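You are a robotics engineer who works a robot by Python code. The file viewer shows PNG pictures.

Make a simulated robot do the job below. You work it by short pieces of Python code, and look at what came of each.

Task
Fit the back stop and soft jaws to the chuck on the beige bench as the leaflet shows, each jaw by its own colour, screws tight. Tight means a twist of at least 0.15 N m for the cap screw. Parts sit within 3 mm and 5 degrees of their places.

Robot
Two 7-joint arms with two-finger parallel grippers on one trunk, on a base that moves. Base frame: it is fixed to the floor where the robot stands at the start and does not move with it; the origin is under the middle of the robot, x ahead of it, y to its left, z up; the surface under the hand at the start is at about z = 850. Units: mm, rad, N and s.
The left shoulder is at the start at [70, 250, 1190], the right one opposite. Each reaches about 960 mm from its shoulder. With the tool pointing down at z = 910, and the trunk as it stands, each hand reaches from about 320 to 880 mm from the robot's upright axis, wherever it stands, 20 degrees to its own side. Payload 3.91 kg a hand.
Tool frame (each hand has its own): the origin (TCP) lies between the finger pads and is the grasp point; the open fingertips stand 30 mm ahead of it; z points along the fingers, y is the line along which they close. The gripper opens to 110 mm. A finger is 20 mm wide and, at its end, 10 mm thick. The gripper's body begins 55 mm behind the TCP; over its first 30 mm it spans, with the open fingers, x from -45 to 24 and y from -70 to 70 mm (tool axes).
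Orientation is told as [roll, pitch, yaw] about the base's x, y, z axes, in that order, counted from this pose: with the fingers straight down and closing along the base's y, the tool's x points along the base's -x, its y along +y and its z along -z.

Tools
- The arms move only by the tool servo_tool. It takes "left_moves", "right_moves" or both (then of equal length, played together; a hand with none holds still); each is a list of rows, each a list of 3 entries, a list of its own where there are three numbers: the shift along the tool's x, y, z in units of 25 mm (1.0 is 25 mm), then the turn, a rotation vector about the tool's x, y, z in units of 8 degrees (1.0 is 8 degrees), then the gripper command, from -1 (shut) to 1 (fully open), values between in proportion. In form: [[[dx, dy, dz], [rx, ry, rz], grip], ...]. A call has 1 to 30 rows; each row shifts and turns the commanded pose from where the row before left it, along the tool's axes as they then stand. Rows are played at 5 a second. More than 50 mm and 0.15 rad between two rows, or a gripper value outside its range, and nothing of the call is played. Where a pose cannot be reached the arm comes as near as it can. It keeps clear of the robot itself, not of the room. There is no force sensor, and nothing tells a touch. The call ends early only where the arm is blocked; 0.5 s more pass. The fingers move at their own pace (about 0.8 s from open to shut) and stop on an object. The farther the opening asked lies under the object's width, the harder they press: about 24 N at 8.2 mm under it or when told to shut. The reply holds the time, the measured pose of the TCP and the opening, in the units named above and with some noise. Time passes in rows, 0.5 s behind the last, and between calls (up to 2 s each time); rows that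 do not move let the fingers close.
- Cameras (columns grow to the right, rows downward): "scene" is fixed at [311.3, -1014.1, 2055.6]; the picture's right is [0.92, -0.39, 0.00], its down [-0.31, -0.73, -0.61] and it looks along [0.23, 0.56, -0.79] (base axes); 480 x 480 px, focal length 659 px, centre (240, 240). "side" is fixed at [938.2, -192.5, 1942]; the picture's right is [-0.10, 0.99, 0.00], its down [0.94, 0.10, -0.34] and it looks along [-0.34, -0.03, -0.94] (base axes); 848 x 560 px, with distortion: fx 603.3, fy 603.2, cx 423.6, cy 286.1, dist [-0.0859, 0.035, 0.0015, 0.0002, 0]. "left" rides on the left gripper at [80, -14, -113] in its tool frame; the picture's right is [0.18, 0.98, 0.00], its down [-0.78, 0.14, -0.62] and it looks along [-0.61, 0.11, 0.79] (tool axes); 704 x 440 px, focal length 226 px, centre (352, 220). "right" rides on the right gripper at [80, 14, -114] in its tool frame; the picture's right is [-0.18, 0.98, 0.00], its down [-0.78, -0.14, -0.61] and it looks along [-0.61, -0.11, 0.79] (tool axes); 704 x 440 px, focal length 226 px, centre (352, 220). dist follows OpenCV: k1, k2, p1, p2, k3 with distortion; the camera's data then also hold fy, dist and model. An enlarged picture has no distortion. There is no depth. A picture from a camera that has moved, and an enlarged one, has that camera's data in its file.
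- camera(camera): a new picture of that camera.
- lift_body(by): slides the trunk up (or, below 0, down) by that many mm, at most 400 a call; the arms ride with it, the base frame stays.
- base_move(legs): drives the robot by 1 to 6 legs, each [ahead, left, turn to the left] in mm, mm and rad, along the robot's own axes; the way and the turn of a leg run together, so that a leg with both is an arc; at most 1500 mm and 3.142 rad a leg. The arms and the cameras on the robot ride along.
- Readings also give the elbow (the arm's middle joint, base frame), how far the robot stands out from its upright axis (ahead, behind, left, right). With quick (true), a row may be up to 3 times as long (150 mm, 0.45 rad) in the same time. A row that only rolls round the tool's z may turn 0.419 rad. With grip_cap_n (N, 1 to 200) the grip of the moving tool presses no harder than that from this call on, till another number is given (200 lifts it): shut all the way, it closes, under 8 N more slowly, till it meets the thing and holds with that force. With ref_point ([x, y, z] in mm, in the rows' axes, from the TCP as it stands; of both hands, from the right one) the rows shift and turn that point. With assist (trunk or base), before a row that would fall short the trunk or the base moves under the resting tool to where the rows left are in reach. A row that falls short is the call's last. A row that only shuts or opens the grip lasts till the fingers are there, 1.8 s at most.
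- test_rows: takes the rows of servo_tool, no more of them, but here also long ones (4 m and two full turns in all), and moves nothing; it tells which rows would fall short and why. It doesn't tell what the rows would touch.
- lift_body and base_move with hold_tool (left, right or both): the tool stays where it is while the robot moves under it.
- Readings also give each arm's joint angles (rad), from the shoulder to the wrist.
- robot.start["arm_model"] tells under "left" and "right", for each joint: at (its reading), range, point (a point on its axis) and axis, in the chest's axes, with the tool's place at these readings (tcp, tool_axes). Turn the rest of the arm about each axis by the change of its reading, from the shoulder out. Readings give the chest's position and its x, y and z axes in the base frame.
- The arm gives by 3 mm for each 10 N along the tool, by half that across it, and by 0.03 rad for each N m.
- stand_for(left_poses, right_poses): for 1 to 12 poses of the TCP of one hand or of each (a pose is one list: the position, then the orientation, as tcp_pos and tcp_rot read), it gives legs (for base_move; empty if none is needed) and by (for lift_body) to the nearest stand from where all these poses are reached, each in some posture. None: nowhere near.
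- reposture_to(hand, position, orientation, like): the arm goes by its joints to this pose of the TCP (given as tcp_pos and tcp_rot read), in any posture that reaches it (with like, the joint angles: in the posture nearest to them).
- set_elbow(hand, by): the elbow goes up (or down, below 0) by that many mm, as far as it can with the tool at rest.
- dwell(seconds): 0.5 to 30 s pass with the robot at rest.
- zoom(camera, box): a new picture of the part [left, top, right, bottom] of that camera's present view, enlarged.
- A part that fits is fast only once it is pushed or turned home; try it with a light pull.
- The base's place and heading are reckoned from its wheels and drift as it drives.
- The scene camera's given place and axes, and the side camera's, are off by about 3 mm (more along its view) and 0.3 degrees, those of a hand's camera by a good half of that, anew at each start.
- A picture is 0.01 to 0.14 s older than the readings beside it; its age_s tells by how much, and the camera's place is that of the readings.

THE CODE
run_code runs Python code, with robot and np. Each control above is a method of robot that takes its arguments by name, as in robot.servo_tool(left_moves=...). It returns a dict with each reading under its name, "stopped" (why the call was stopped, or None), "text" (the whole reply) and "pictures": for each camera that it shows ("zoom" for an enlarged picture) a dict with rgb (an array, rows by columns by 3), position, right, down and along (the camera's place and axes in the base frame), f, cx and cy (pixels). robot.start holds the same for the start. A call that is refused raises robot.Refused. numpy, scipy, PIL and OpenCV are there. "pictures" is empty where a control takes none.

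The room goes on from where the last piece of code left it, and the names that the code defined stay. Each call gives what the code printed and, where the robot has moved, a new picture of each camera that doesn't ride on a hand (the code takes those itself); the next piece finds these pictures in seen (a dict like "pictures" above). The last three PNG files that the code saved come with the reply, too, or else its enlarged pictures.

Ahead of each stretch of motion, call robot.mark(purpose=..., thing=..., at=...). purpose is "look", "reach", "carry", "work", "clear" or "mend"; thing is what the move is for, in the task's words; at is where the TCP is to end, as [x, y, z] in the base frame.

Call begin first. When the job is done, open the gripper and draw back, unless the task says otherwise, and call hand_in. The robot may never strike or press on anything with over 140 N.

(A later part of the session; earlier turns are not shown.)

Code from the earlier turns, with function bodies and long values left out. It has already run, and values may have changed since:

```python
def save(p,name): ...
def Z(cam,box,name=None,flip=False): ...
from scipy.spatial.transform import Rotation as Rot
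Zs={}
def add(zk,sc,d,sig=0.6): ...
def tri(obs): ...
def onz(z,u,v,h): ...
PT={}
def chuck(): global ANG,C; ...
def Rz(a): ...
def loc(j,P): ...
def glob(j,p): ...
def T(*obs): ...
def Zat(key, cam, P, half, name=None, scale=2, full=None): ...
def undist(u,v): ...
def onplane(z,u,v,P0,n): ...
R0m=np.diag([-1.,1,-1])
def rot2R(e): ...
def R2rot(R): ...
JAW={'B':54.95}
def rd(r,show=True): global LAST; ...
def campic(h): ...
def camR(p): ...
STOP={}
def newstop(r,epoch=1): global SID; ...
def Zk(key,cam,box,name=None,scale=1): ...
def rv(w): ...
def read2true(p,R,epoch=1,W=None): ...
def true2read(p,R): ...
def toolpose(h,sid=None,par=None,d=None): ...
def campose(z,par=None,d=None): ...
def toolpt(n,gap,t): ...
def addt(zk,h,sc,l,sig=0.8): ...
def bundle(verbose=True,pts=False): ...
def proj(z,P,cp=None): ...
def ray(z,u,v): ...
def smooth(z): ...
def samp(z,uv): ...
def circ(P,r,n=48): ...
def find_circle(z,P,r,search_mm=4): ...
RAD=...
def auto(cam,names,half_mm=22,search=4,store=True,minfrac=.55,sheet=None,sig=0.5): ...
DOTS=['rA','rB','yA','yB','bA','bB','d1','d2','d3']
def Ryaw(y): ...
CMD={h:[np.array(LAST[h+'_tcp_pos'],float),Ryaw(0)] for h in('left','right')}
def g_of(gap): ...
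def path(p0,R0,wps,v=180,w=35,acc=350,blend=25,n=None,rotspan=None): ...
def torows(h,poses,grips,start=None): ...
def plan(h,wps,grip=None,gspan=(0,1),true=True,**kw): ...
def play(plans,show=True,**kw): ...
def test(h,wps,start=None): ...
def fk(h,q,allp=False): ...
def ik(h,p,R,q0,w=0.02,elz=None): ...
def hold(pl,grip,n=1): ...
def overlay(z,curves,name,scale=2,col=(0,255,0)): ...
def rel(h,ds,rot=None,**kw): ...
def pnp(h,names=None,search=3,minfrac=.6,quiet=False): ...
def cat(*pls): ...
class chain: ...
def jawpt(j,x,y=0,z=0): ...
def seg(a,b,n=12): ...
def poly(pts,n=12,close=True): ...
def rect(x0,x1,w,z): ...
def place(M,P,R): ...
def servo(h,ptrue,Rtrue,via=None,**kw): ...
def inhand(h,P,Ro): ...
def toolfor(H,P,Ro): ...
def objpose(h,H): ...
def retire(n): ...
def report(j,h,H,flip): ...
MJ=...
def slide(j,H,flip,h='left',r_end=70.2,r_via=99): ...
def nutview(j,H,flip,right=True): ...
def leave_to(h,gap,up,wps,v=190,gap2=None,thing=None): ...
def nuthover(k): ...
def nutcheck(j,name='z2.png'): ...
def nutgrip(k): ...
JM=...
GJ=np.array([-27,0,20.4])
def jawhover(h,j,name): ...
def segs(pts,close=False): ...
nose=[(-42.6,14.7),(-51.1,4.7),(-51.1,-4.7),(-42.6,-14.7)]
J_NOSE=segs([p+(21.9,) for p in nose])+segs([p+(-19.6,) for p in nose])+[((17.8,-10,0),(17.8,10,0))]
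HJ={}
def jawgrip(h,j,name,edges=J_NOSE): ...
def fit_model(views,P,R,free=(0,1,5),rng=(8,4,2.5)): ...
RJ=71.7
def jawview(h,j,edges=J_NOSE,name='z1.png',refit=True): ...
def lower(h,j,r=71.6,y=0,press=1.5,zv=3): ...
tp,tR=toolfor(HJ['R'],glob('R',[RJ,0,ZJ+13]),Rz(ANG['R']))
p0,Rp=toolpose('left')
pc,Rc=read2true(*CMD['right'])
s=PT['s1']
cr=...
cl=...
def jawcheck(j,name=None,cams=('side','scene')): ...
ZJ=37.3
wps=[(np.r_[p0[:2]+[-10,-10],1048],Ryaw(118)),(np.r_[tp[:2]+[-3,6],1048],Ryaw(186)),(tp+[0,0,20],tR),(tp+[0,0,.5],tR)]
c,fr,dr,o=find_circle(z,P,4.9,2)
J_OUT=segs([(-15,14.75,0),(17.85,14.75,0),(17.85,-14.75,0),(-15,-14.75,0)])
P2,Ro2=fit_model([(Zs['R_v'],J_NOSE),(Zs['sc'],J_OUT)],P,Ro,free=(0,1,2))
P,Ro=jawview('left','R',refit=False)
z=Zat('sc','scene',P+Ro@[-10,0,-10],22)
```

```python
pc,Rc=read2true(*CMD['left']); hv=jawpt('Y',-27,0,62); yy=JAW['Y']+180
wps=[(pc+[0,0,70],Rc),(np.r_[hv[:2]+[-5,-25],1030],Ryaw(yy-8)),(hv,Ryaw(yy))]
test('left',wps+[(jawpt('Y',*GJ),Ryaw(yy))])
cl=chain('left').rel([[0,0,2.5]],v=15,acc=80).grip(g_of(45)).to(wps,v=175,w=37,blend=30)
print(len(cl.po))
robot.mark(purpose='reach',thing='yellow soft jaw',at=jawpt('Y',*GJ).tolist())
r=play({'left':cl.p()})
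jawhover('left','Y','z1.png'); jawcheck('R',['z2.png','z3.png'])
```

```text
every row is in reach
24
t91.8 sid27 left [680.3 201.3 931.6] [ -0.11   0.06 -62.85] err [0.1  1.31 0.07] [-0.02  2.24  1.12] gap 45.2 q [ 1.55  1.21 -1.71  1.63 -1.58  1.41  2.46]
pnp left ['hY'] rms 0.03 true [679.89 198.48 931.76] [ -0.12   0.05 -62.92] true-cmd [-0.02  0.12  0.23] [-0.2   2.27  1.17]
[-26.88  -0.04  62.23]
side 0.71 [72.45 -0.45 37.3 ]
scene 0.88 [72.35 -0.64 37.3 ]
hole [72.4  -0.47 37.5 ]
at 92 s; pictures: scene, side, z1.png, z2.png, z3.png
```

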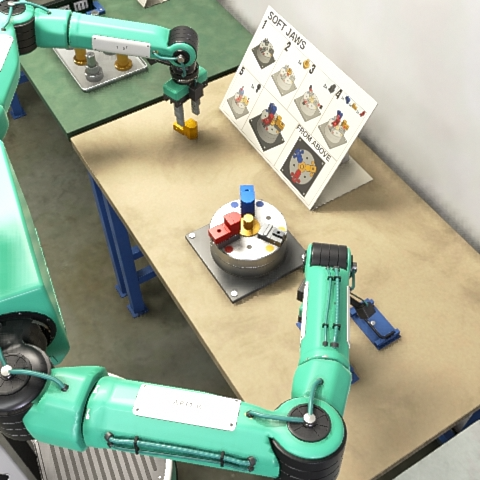

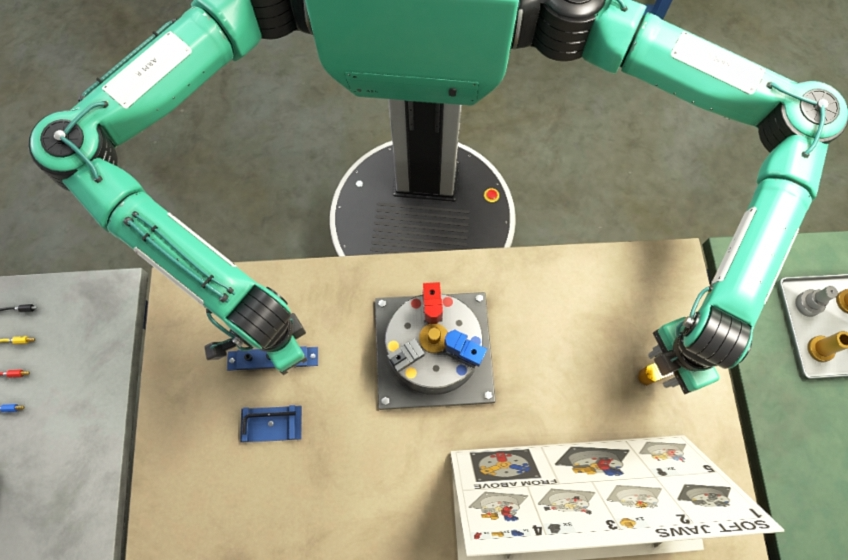

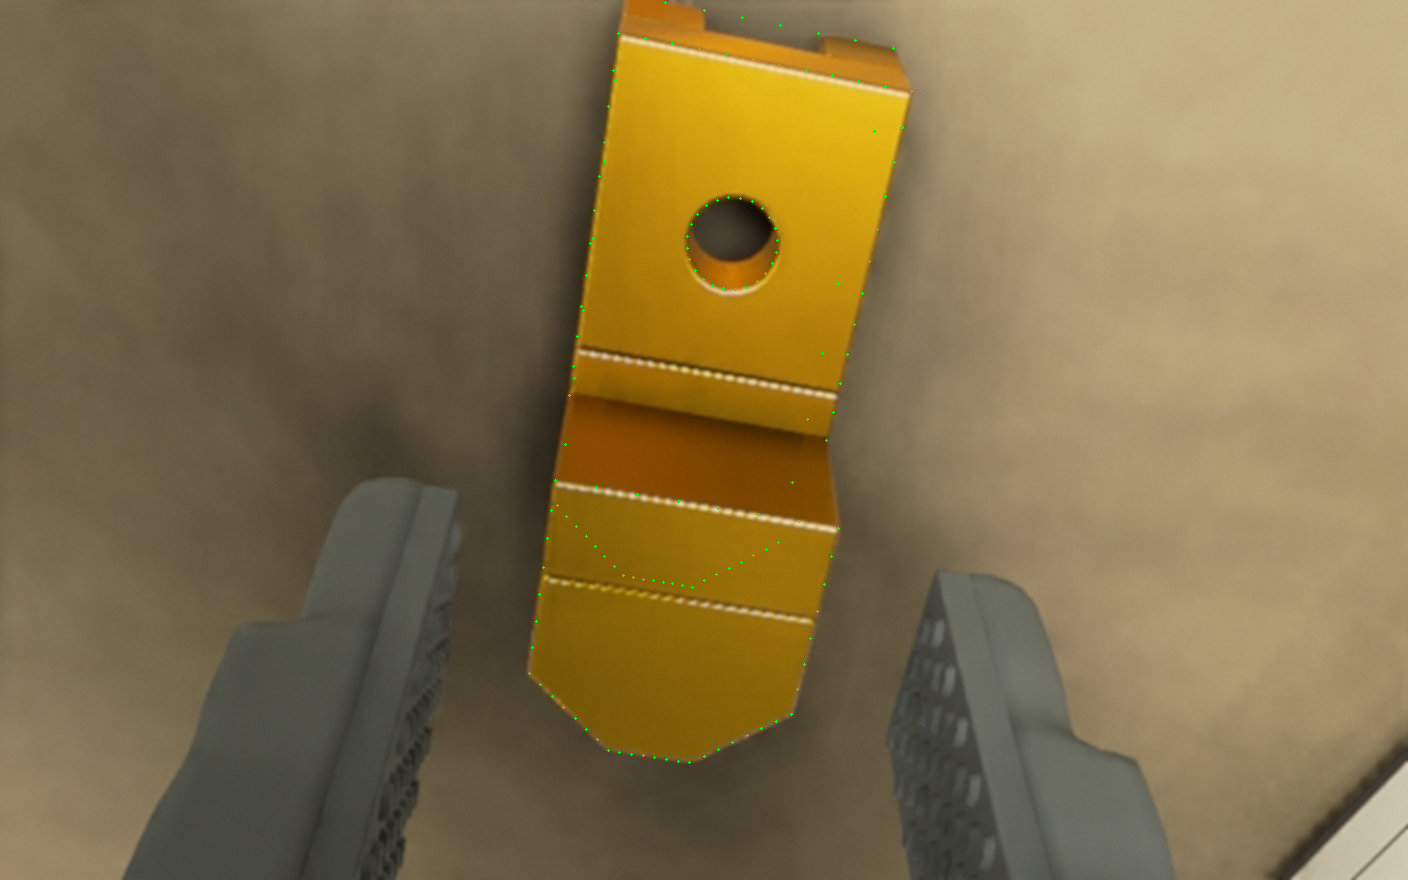

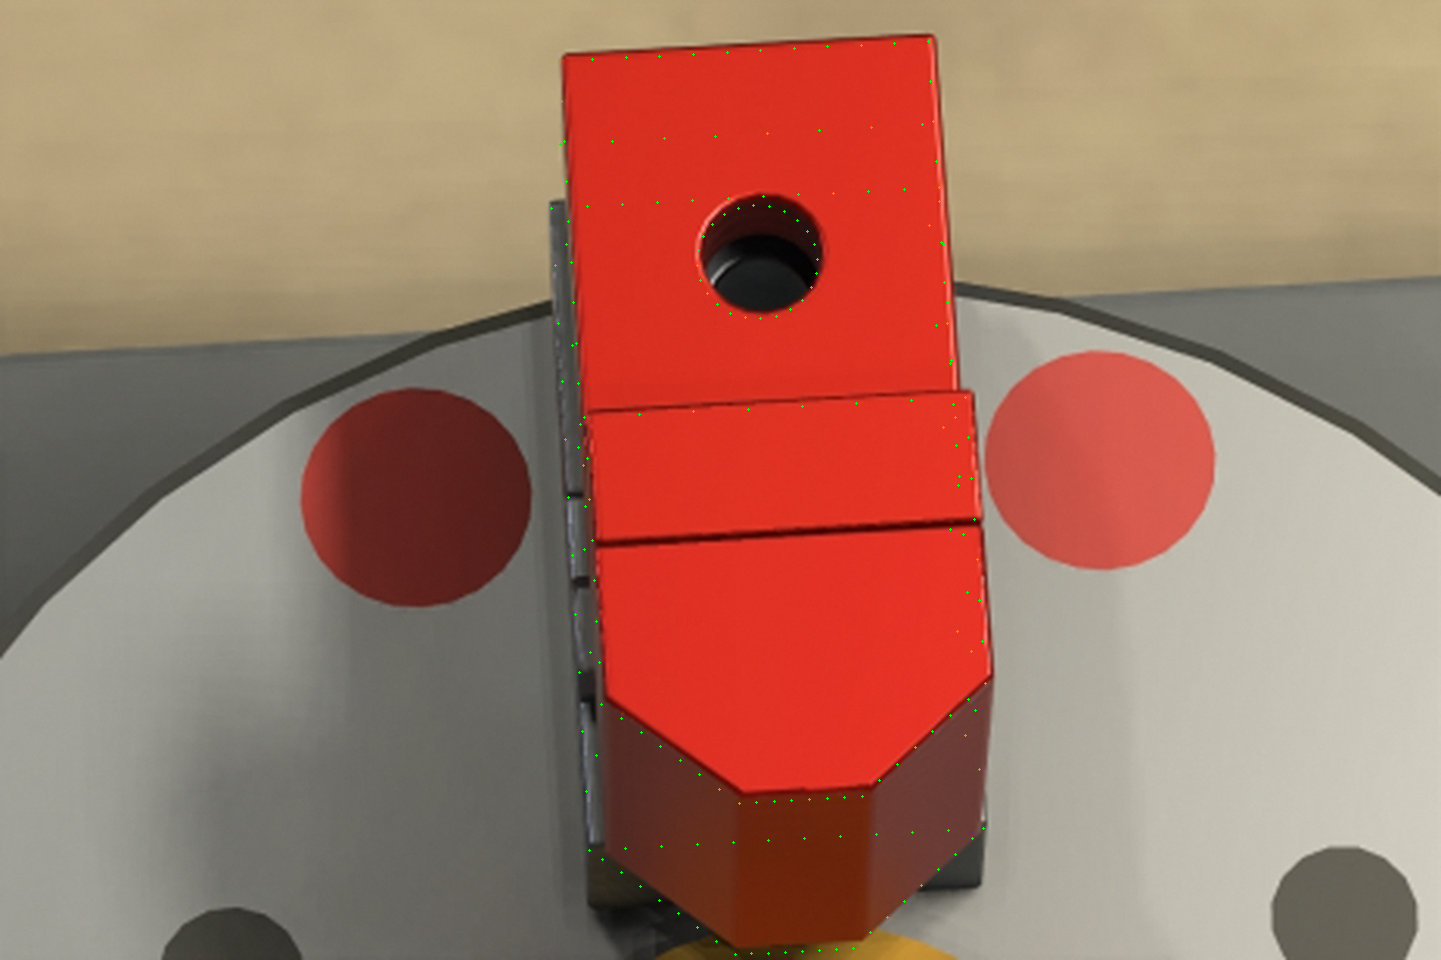

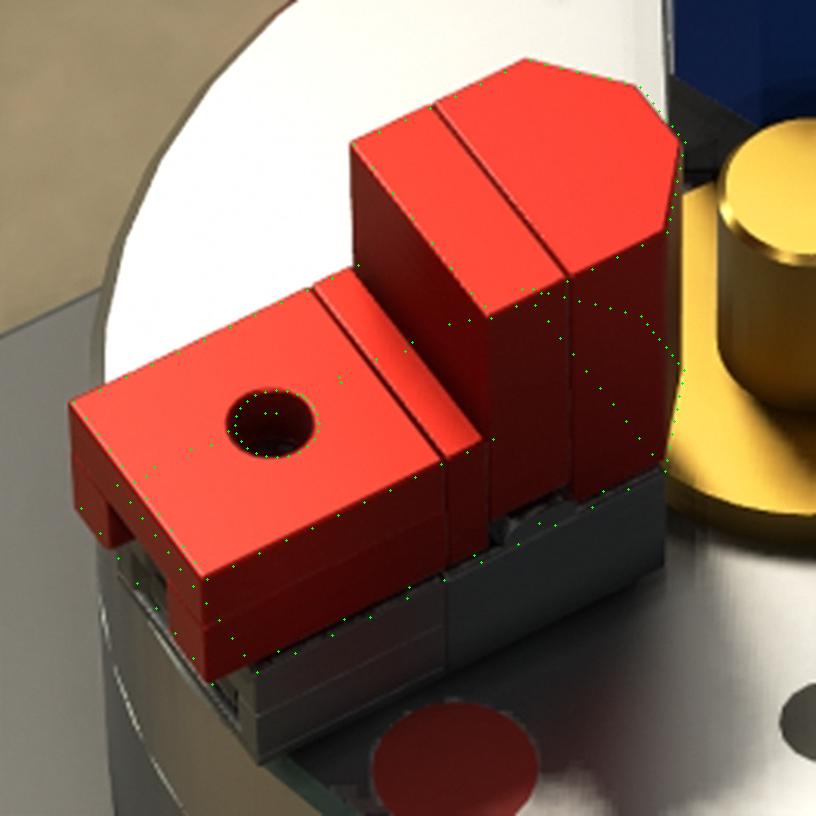

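```python
r=play({'left':hold(servo('left',jawpt('Y',*GJ),Ryaw(yy),v=70,acc=150),-1)})
J_TAIL=segs([(-15,14.8,0),(17.9,14.8,0),(17.9,-14.8,0),(-15,-14.8,0)])+segs([p+(21.9,) for p in nose])+[((-19.4,-12,21.9),(-19.4,12,21.9))]
p,R=pnp('left',['hY']); RAD.pop('hY')
z=Zat('Y_g','left',jawpt('Y',-16,0,0),85); P,Ro=fit_model([(z,J_TAIL)],PT['hY'],Rz(JAW['Y'])); HJ['Y']=inhand('left',P,Ro); print(HJ['Y'][0],np.degrees(Rot.from_matrix(R0m@HJ['Y'][1]@Rz(180)).as_rotvec()))
assert 29<STOP[SID]['left']['gap']<31.5
tp,tR=toolfor(HJ['Y'],glob('Y',[RJ,0,ZJ+13]),Rz(ANG['Y'])); p0,Rp=toolpose('left')
wps=[(np.r_[p0[:2]+[0,-15],1010],Ryaw(yy-22)),(np.array([690,-20,1052]),Ryaw(205)),(np.r_[tp[:2]+[2,-2],1052],Ryaw(133)),(tp+[0,0,20],tR),(tp,tR)]
test('left',wps)
robot.mark(purpose='carry',thing='yellow soft jaw',at=(tp-[0,0,13]).tolist())
pl=plan('left',wps,v=180,w=40,acc=300,blend=22); print(len(pl[0]))
r=play({'left':pl})
P,Ro=jawview('left','Y',edges=J_TAIL)
z=Zat('sc','scene',P+Ro@[-10,0,-10],22); overlay(z,place(JM,P,Ro)+place(MJ[:1],C,Rz(ANG['Y'])),'z2.png',2)
z=Zat('sd','side',P,20); overlay(z,place(JM,P,Ro)+place(MJ[:1],C,Rz(ANG['Y'])),'z3.png',1.5)
```

```text
t93.9 sid28 left [679.7 200.2 890.8] [  0.     0.11 -62.85] err [-0.52  0.33  1.09] [1.58 3.18 2.29] gap 30.0 q [ 1.48  1.19 -1.73  1.61 -1.62  1.33  2.47]
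pnp left []  true [679.41 198.57 890.8 ] [ -0.     0.11 -62.92] true-cmd [-0.51  0.33  1.09] [1.59 3.18 2.29]
fit [-0.14  0.56  0.  ] [0.   0.   0.16] n 195 med 0.17
[26.4  -0.19 21.32] [-0.   -0.11  0.09]
every row is in reach
26
t100.3 sid29 left [ 701.2 -238.8 1001.4] [ -0.06  -0.06 128.92] err [ 0.59  0.24 -2.01] [ 2.96  1.11 -0.24] gap 30.0 q [ 1.6   0.4  -1.6   1.63 -1.55  1.55  0.33]
pnp left ['rA', 'yA', 'yB', 'bB', 'd1', 'd2', 'd3'] rms 0.35 true [ 700.59 -240.42 1002.74] [  0.07  -0.11 128.87] true-cmd [ 0.8   0.27 -0.68] [2.25 3.36 0.08]
obj in slot frame [71.91  0.77 49.52] rot deg [-0.07  0.22  0.  ]
fit [-0.58 -0.16  0.  ] [0.   0.   0.28] n 182 med 0.31
obj in slot frame [71.33  0.61 49.52] rot deg [-0.07  0.22  0.29]
at 100 s; pictures: scene, side, z1.png, z2.png, z3.png
```

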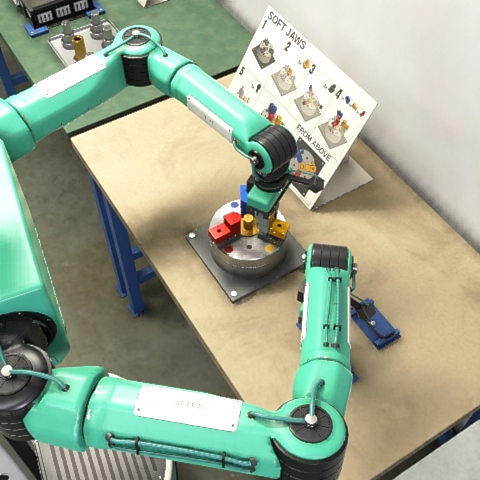

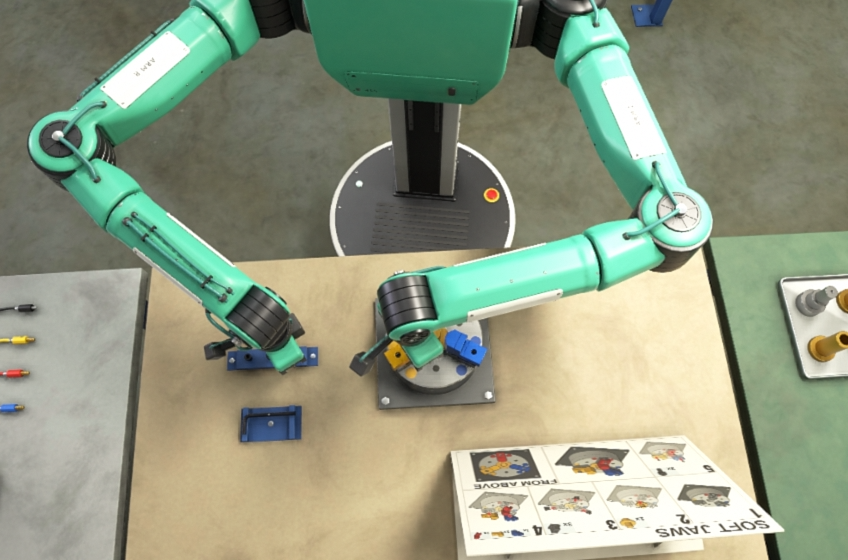

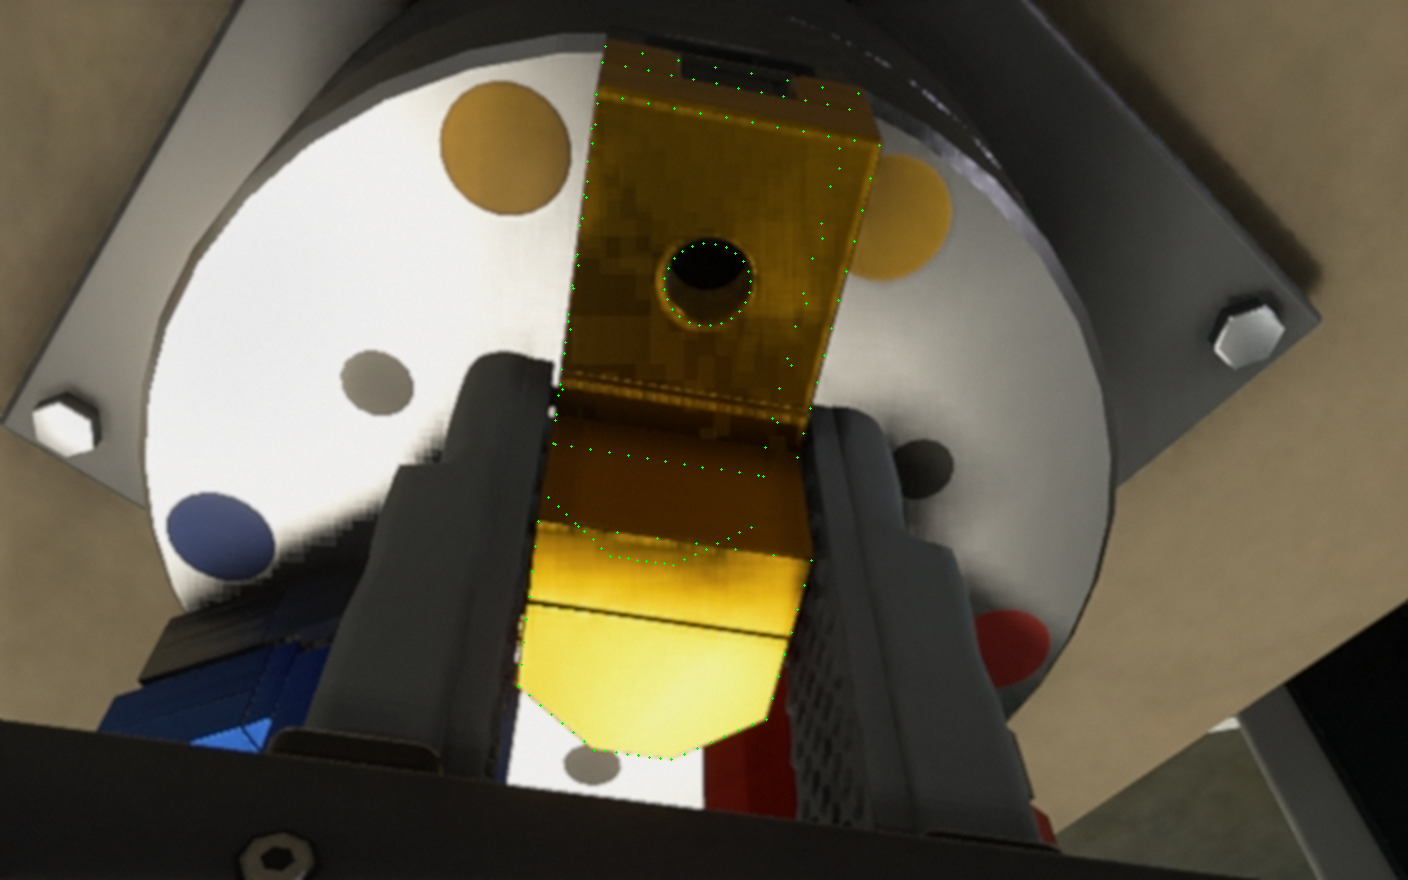

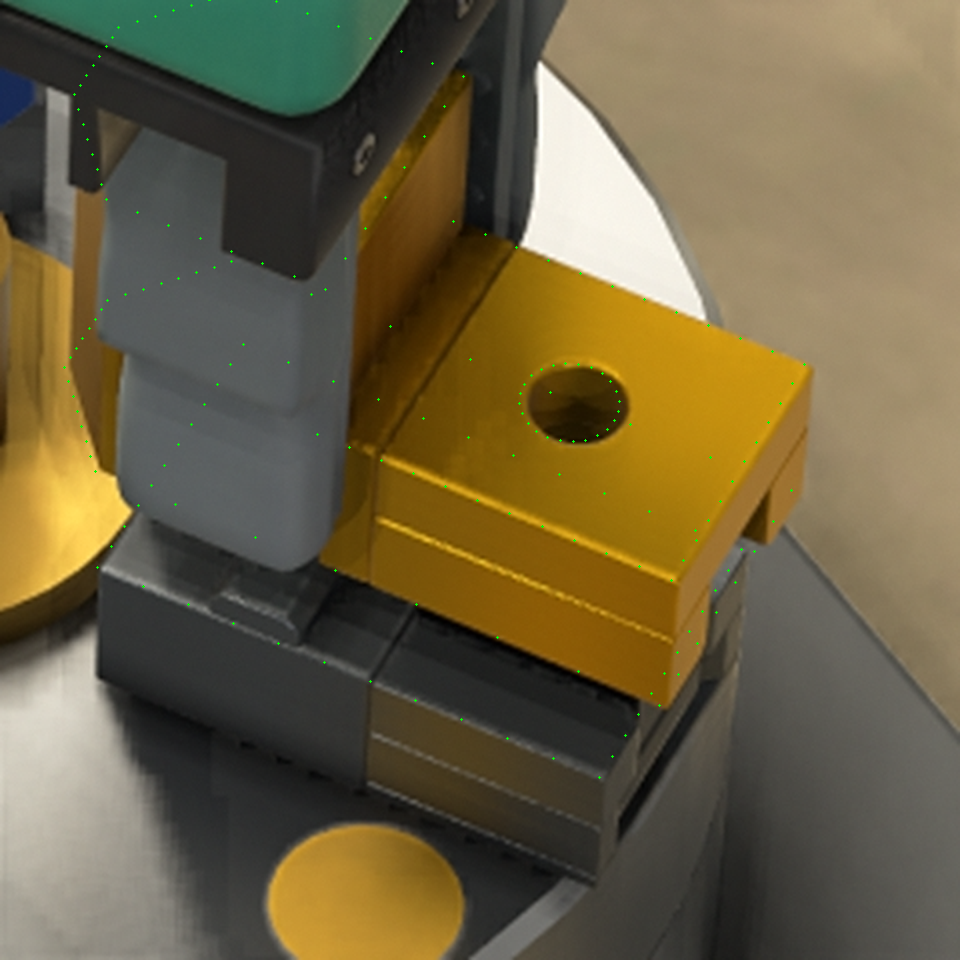

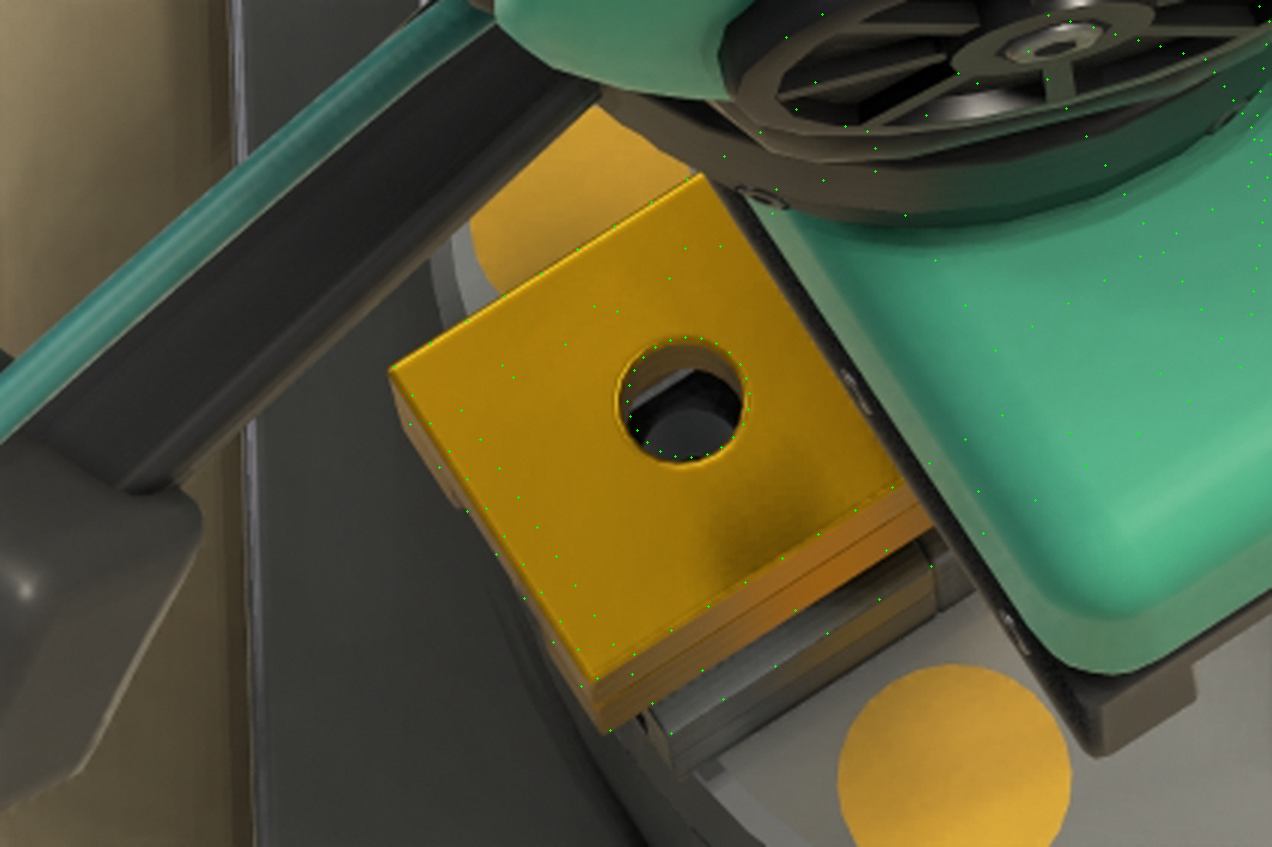

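```python
P2,Ro2=fit_model([(Zs['Y_v'],J_TAIL),(Zs['sc'],J_OUT),(Zs['sd'],J_OUT)],P,Ro,free=(0,1,2,5))
HJ['Y']=inhand('left',P2,Ro2); report('Y','left',HJ['Y'],0)
r=lower('left','Y',r=71.8,y=-.1,press=2.5)
P,Ro=jawview('left','Y',refit=False)
z=Zat('sc','scene',P+Ro@[-10,0,-10],22); overlay(z,place(JM,P,Ro)+place(MJ[:1],C,Rz(ANG['Y'])),'z2.png',2)
```

```text
fit [0.65 0.04 0.09] [ 0.   0.  -0.4] n 393 med 0.62
obj in slot frame [71.99  0.65 49.61] rot deg [-0.07  0.22 -0.11]
t102.0 sid30 left [ 701.  -239.2  988.9] [  0.     0.11 129.26] err [1.2  0.15 0.4 ] [2.24 3.36 3.87] gap 30.0 q [ 1.58  0.4  -1.61  1.63 -1.56  1.53  0.34]
pnp left ['rA', 'yA', 'yB', 'bB', 'd1', 'd3'] rms 0.40 true [ 700.41 -240.2   990.28] [  0.07   0.11 129.16] true-cmd [1.43 0.8  1.78] [1.49 4.3  3.3 ]
obj in slot frame [71.78  0.78 37.26] rot deg [-0.07  0.    0.18]
at 102 s; pictures: scene, side, z1.png, z2.png
```

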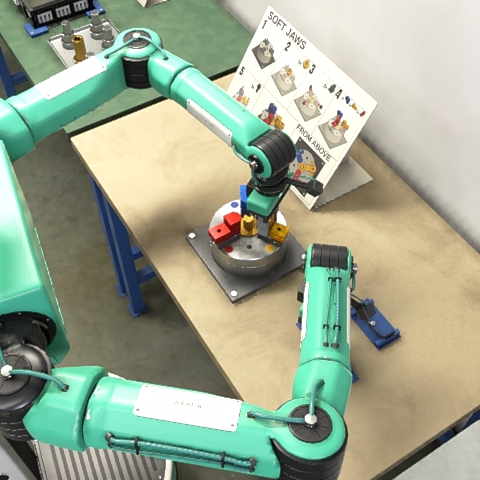

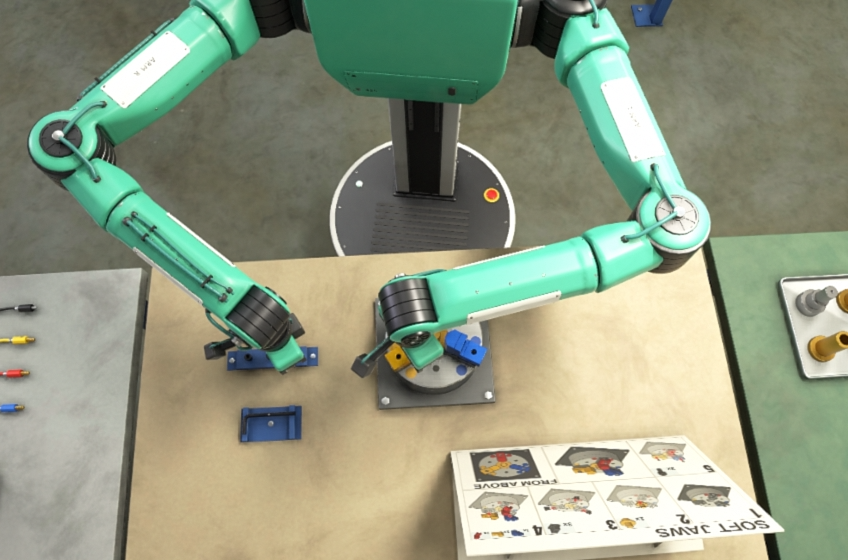

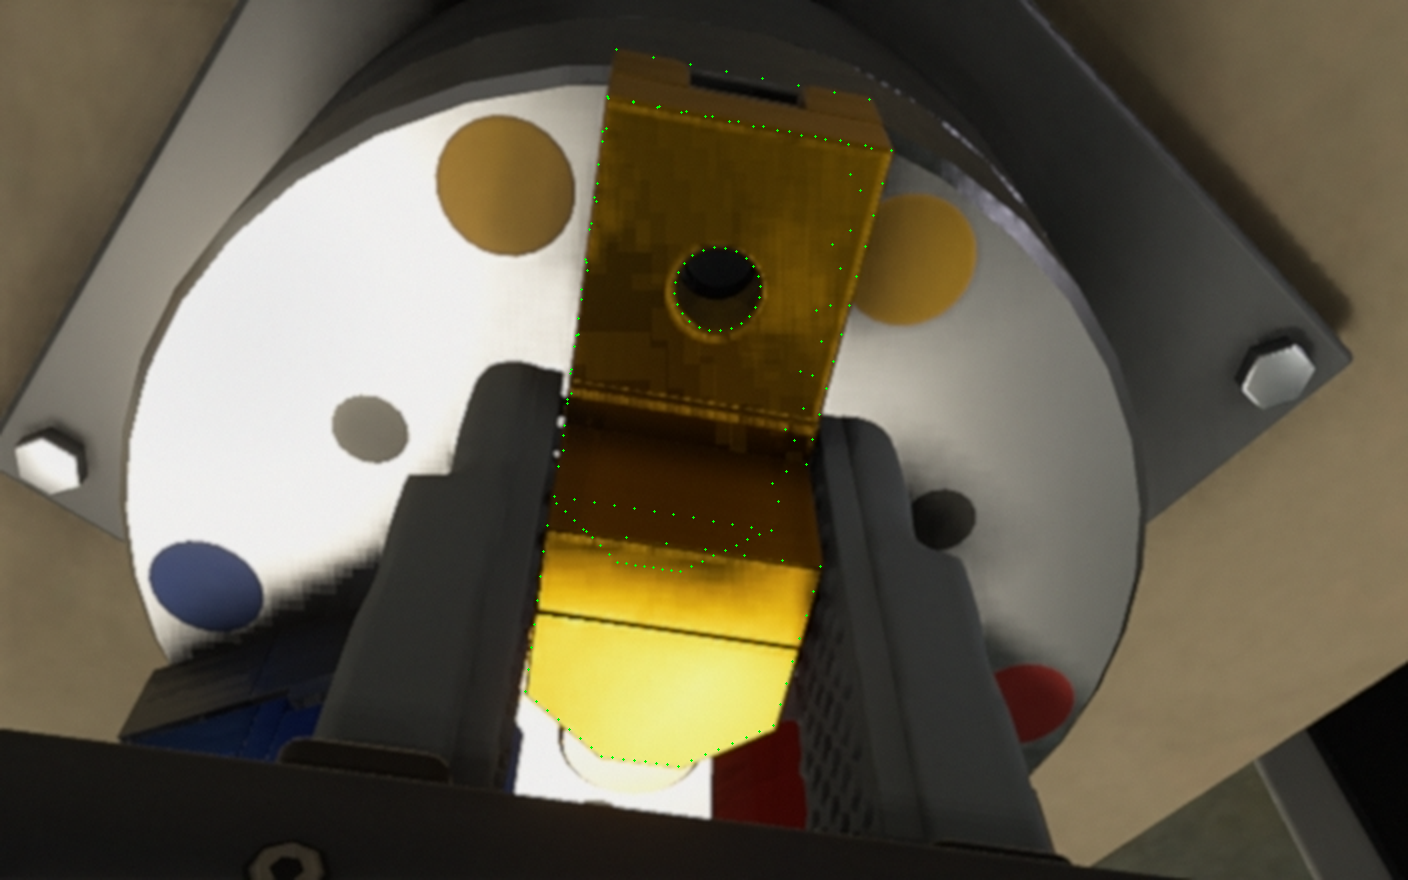

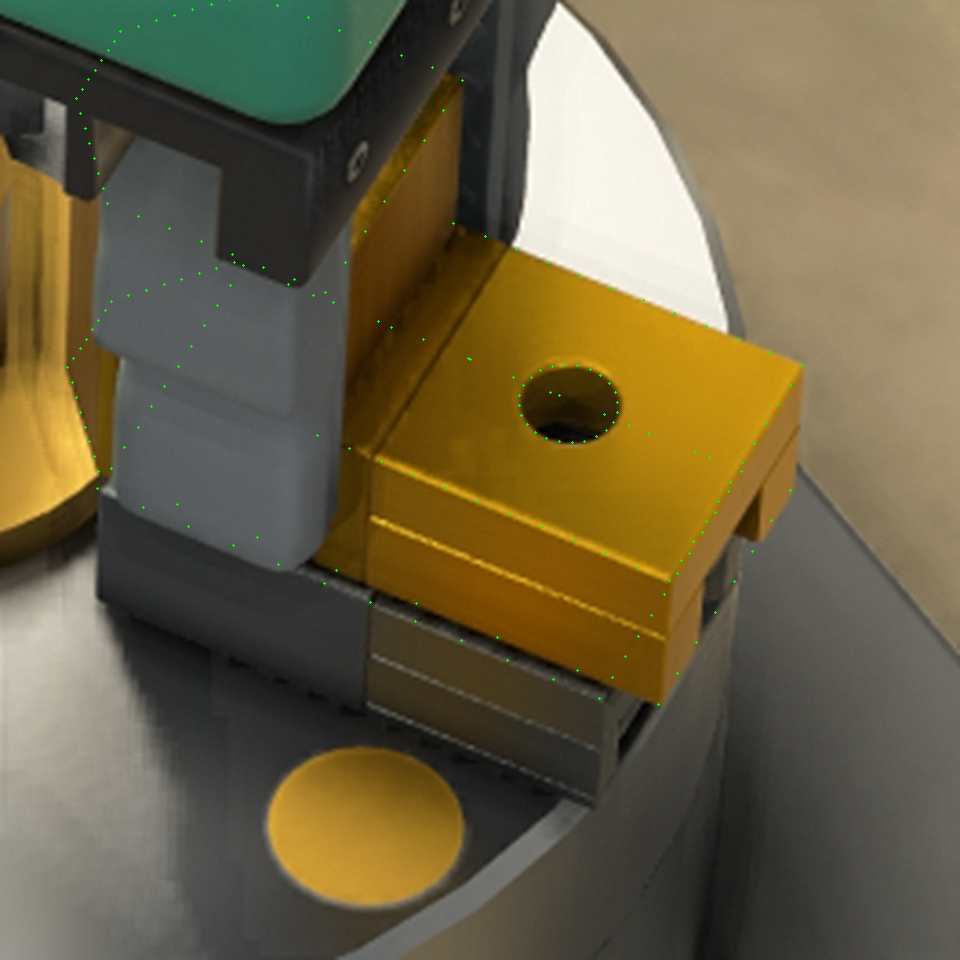

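```python
pk=np.array([655,85,1015.])
robot.mark(purpose='clear',thing='yellow soft jaw',at=pk.tolist())
cl=chain('left').rel([Rz(ANG['Y'])@[0,-.9,2.2]],v=6,acc=40).grip(-1).grip(g_of(44))
pc,Rc=read2true(*cl.c)
cl.to([(pc+[0,0,70],Rc),(pk+[0,-60,40],Ryaw(178)),(pk,Ryaw(189))],v=170,blend=30)
r=play({'left':cl.p()})
jawcheck('Y',['z1.png'])
auto('left',DOTS,search=3); auto('right',DOTS+['v1','v2','v3','s1','s2','s3'],search=3); bundle()
Zat('tmp','left',C+[0,0,25],62,'z2.png')
p,R=toolpose('right'); print(p-PT['s1']); z=Zat('s1_h','right',PT['s1']-[0,0,5],37); overlay(z,[circ(PT['s1'],6.3),circ(PT['s1'],3.75)],'z3.png')
```

```text
t107.1 sid31 left [ 654.8   86.7 1016.1] [   0.      0.11 -170.68] err [-0.63  0.1   1.1 ] [ 0.32 -1.97  4.33] gap 43.9 q [ 1.63  1.14 -1.6   1.87 -1.54  1.58  0.89]
side 0.75 [71.9  -0.02 37.3 ]
scene 0.88 [71.88  0.1  37.3 ]
hole [71.92  0.01 37.42]
left rA:NO 0.29 dr-0.20 [-2.9 -2.6]; rB:ok 1.00 dr0.15 [-0.1  0.4]; yA:NO 0.10 dr-0.06 [-3.9  1.2]; yB:ok 1.00 dr0.09 [-0.1  0.3]; bA:ok 0.79 dr0.11 [-0.   0.4]; bB:ok 0.71 dr-0.01 [-0.1  0.3]; d1:NO 0.29 dr-0.03 [-0.2  0.4]; d2:ok 1.00 dr0.03 [-0.1  0.4]; d3:ok 0.96 dr0.02 [-0.1  0.3]
right rA:NO 0.12 dr0.00 [-1.8  2.8]; rB:NO 0.08 dr0.01 [-3.5 -3.1]; yA:NO 0.08 dr0.02 [3.  2.8]; yB:NO 0.00 dr0.00 [-1.2  2. ]; bA:NO 0.21 dr0.09 [ 2.  -2.9]; bB:NO 0.00 dr0.00 [ 1.6 -1. ]; d1:NO 0.10 dr0.00 [ 0.8 -1.7]; d2:NO 0.17 dr-0.09 [-3.6 -3. ]; d3:NO 0.00 dr0.00 [-1.3 -1.9]; v1:NO 0.44 dr-0.08 [ 0.9 -0.3]; v3:NO 0.38 dr0.18 [-0.  -0.6]; s1:NO 0.52 dr-0.06 [ 0.8 -0.8]; s2:ok 0.65 dr0.08 [ 0.7 -0.8]; s3:ok 0.75 dr0.08 [ 0.6 -0.8]
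scene [-0.72 -1.37  0.27] [-0.25  0.07  0.12] sd [1.35 1.19 1.11] [0.05 0.06 0.07]
side [-0.77  0.   -2.31] [-0.12 -0.17  0.15] sd [0.88 0.96 0.75] [0.06 0.04 0.06]
left [-0.9   1.7   2.71] [-0.09 -0.17  0.07] sd [0.17 0.1  0.38] [0.04 0.04 0.04]
right [ 1.41  1.3  -0.34] [-0.04  0.05 -0.23] sd [0.17 0.1  0.38] [0.04 0.04 0.04]
W [-0.57 -0.69 -1.28] tool [  9.51   0.95  29.96  23.34  25.25  45.9  -64.02] [0.1  0.11 0.29 0.17 0.07 0.08 0.38]
(0, 'left') [ 0.04  0.63  0.63  0.73 -0.57  0.56]
(0, 'right') [-0.04 -0.73  0.02  2.19  0.22  0.88]
(1, 'left') [-0.54 -0.49 -0.    0.12  0.9  -0.47]
(1, 'right') [ 0.29 -0.71 -0.57 -1.05 -1.    1.56]
(2, 'right') [-0.07 -0.24  0.29 -1.04  0.58  2.76]
(4, 'left') [-0.04  0.74  0.26  0.64 -0.26  0.  ]
(4, 'right') [-0.48 -0.23 -0.73 -0.82 -0.41 -0.92]
(5, 'right') [-0.04 -0.62  0.11 -0.8  -1.04  0.3 ]
(6, 'right') [ 0.87 -0.43 -0.6  -0.38 -0.39  0.03]
(7, 'left') [ 0.35 -0.19 -0.17 -0.38 -0.13  1.  ]
(7, 'right') [-1.42  0.22 -0.34 -0.49 -0.5  -0.33]
(8, 'left') [-0.38 -0.73 -0.82  1.19  0.63 -1.55]
(9, 'left') [-0.21 -0.54 -0.18 -0.13  0.16 -0.31]
(9, 'right') [-1.04  0.04 -0.29 -0.11  0.84 -0.43]
(10, 'left') [-0.1  -0.41  0.86 -0.28 -0.88  1.44]
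(10, 'right') [-0.98 -0.13 -0.32  0.05  1.06 -0.36]
(11, 'left') [-0.69 -0.6  -0.38 -0.82 -0.15  0.11]
(12, 'left') [-0.1   0.11 -0.21  0.18  0.22  0.04]
(13, 'left') [ 0.08  0.14 -0.34  0.32  1.28 -0.11]
(13, 'right') [ 0.53  1.14 -0.18  0.26 -0.84 -0.4 ]
(14, 'left') [-0.12 -0.82 -0.48 -0.72 -0.48 -0.33]
(15, 'left') [-0.8   0.48  0.05  0.18 -0.07 -0.05]
(16, 'left') [ 0.05  1.1   0.25  0.13  0.15 -0.57]
(17, 'left') [ 1.37  0.35 -0.13  0.21 -0.28  0.11]
(17, 'right') [-0.75  0.46 -0.46  0.78 -0.52 -0.31]
(18, 'left') [ 0.08 -0.03 -0.82 -0.32  0.52 -0.13]
(19, 'left') [-0.06  0.09  0.06  0.05  0.02  0.01]
(19, 'right') [-0.05  0.23  1.44  0.39  0.   -0.14]
(20, 'right') [ 0.26  0.38  0.82 -0.87 -0.62  0.41]
(21, 'right') [1.05 0.34 0.85 0.17 0.25 1.18]
(22, 'right') [ 0.74  0.31  0.89 -0.4   0.2  -0.53]
(23, 'right') [ 0.71  0.31  0.84  0.04  0.67 -1.61]
(25, 'left') [ 0.12 -0.99 -0.72 -0.18  0.32 -0.93]
(26, 'left') [ 0.68  0.84 -1.13  0.4   0.16 -0.96]
(27, 'left') [-0.13 -0.93  0.17 -0.29  0.06  0.08]
(29, 'left') [ 0.08 -0.22  1.21 -0.23  1.42  0.5 ]
(30, 'left') [ 0.12  0.39  1.23 -0.06  0.33 -0.48]
(31, 'left') [ 0.29  0.06 -0.49  0.15 -0.23  0.48]
(31, 'right') [ 0.2   0.66 -0.09  0.07 -0.07 -0.64]
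rms 0.31675380600878816
C [ 671.69 -205.39  931.67] 188.94938683774683 [0.62 0.65 0.4 ]
[-0.77  0.67 42.78]
at 107 s; pictures: scene, side, z1.png, z2.png, z3.png
```

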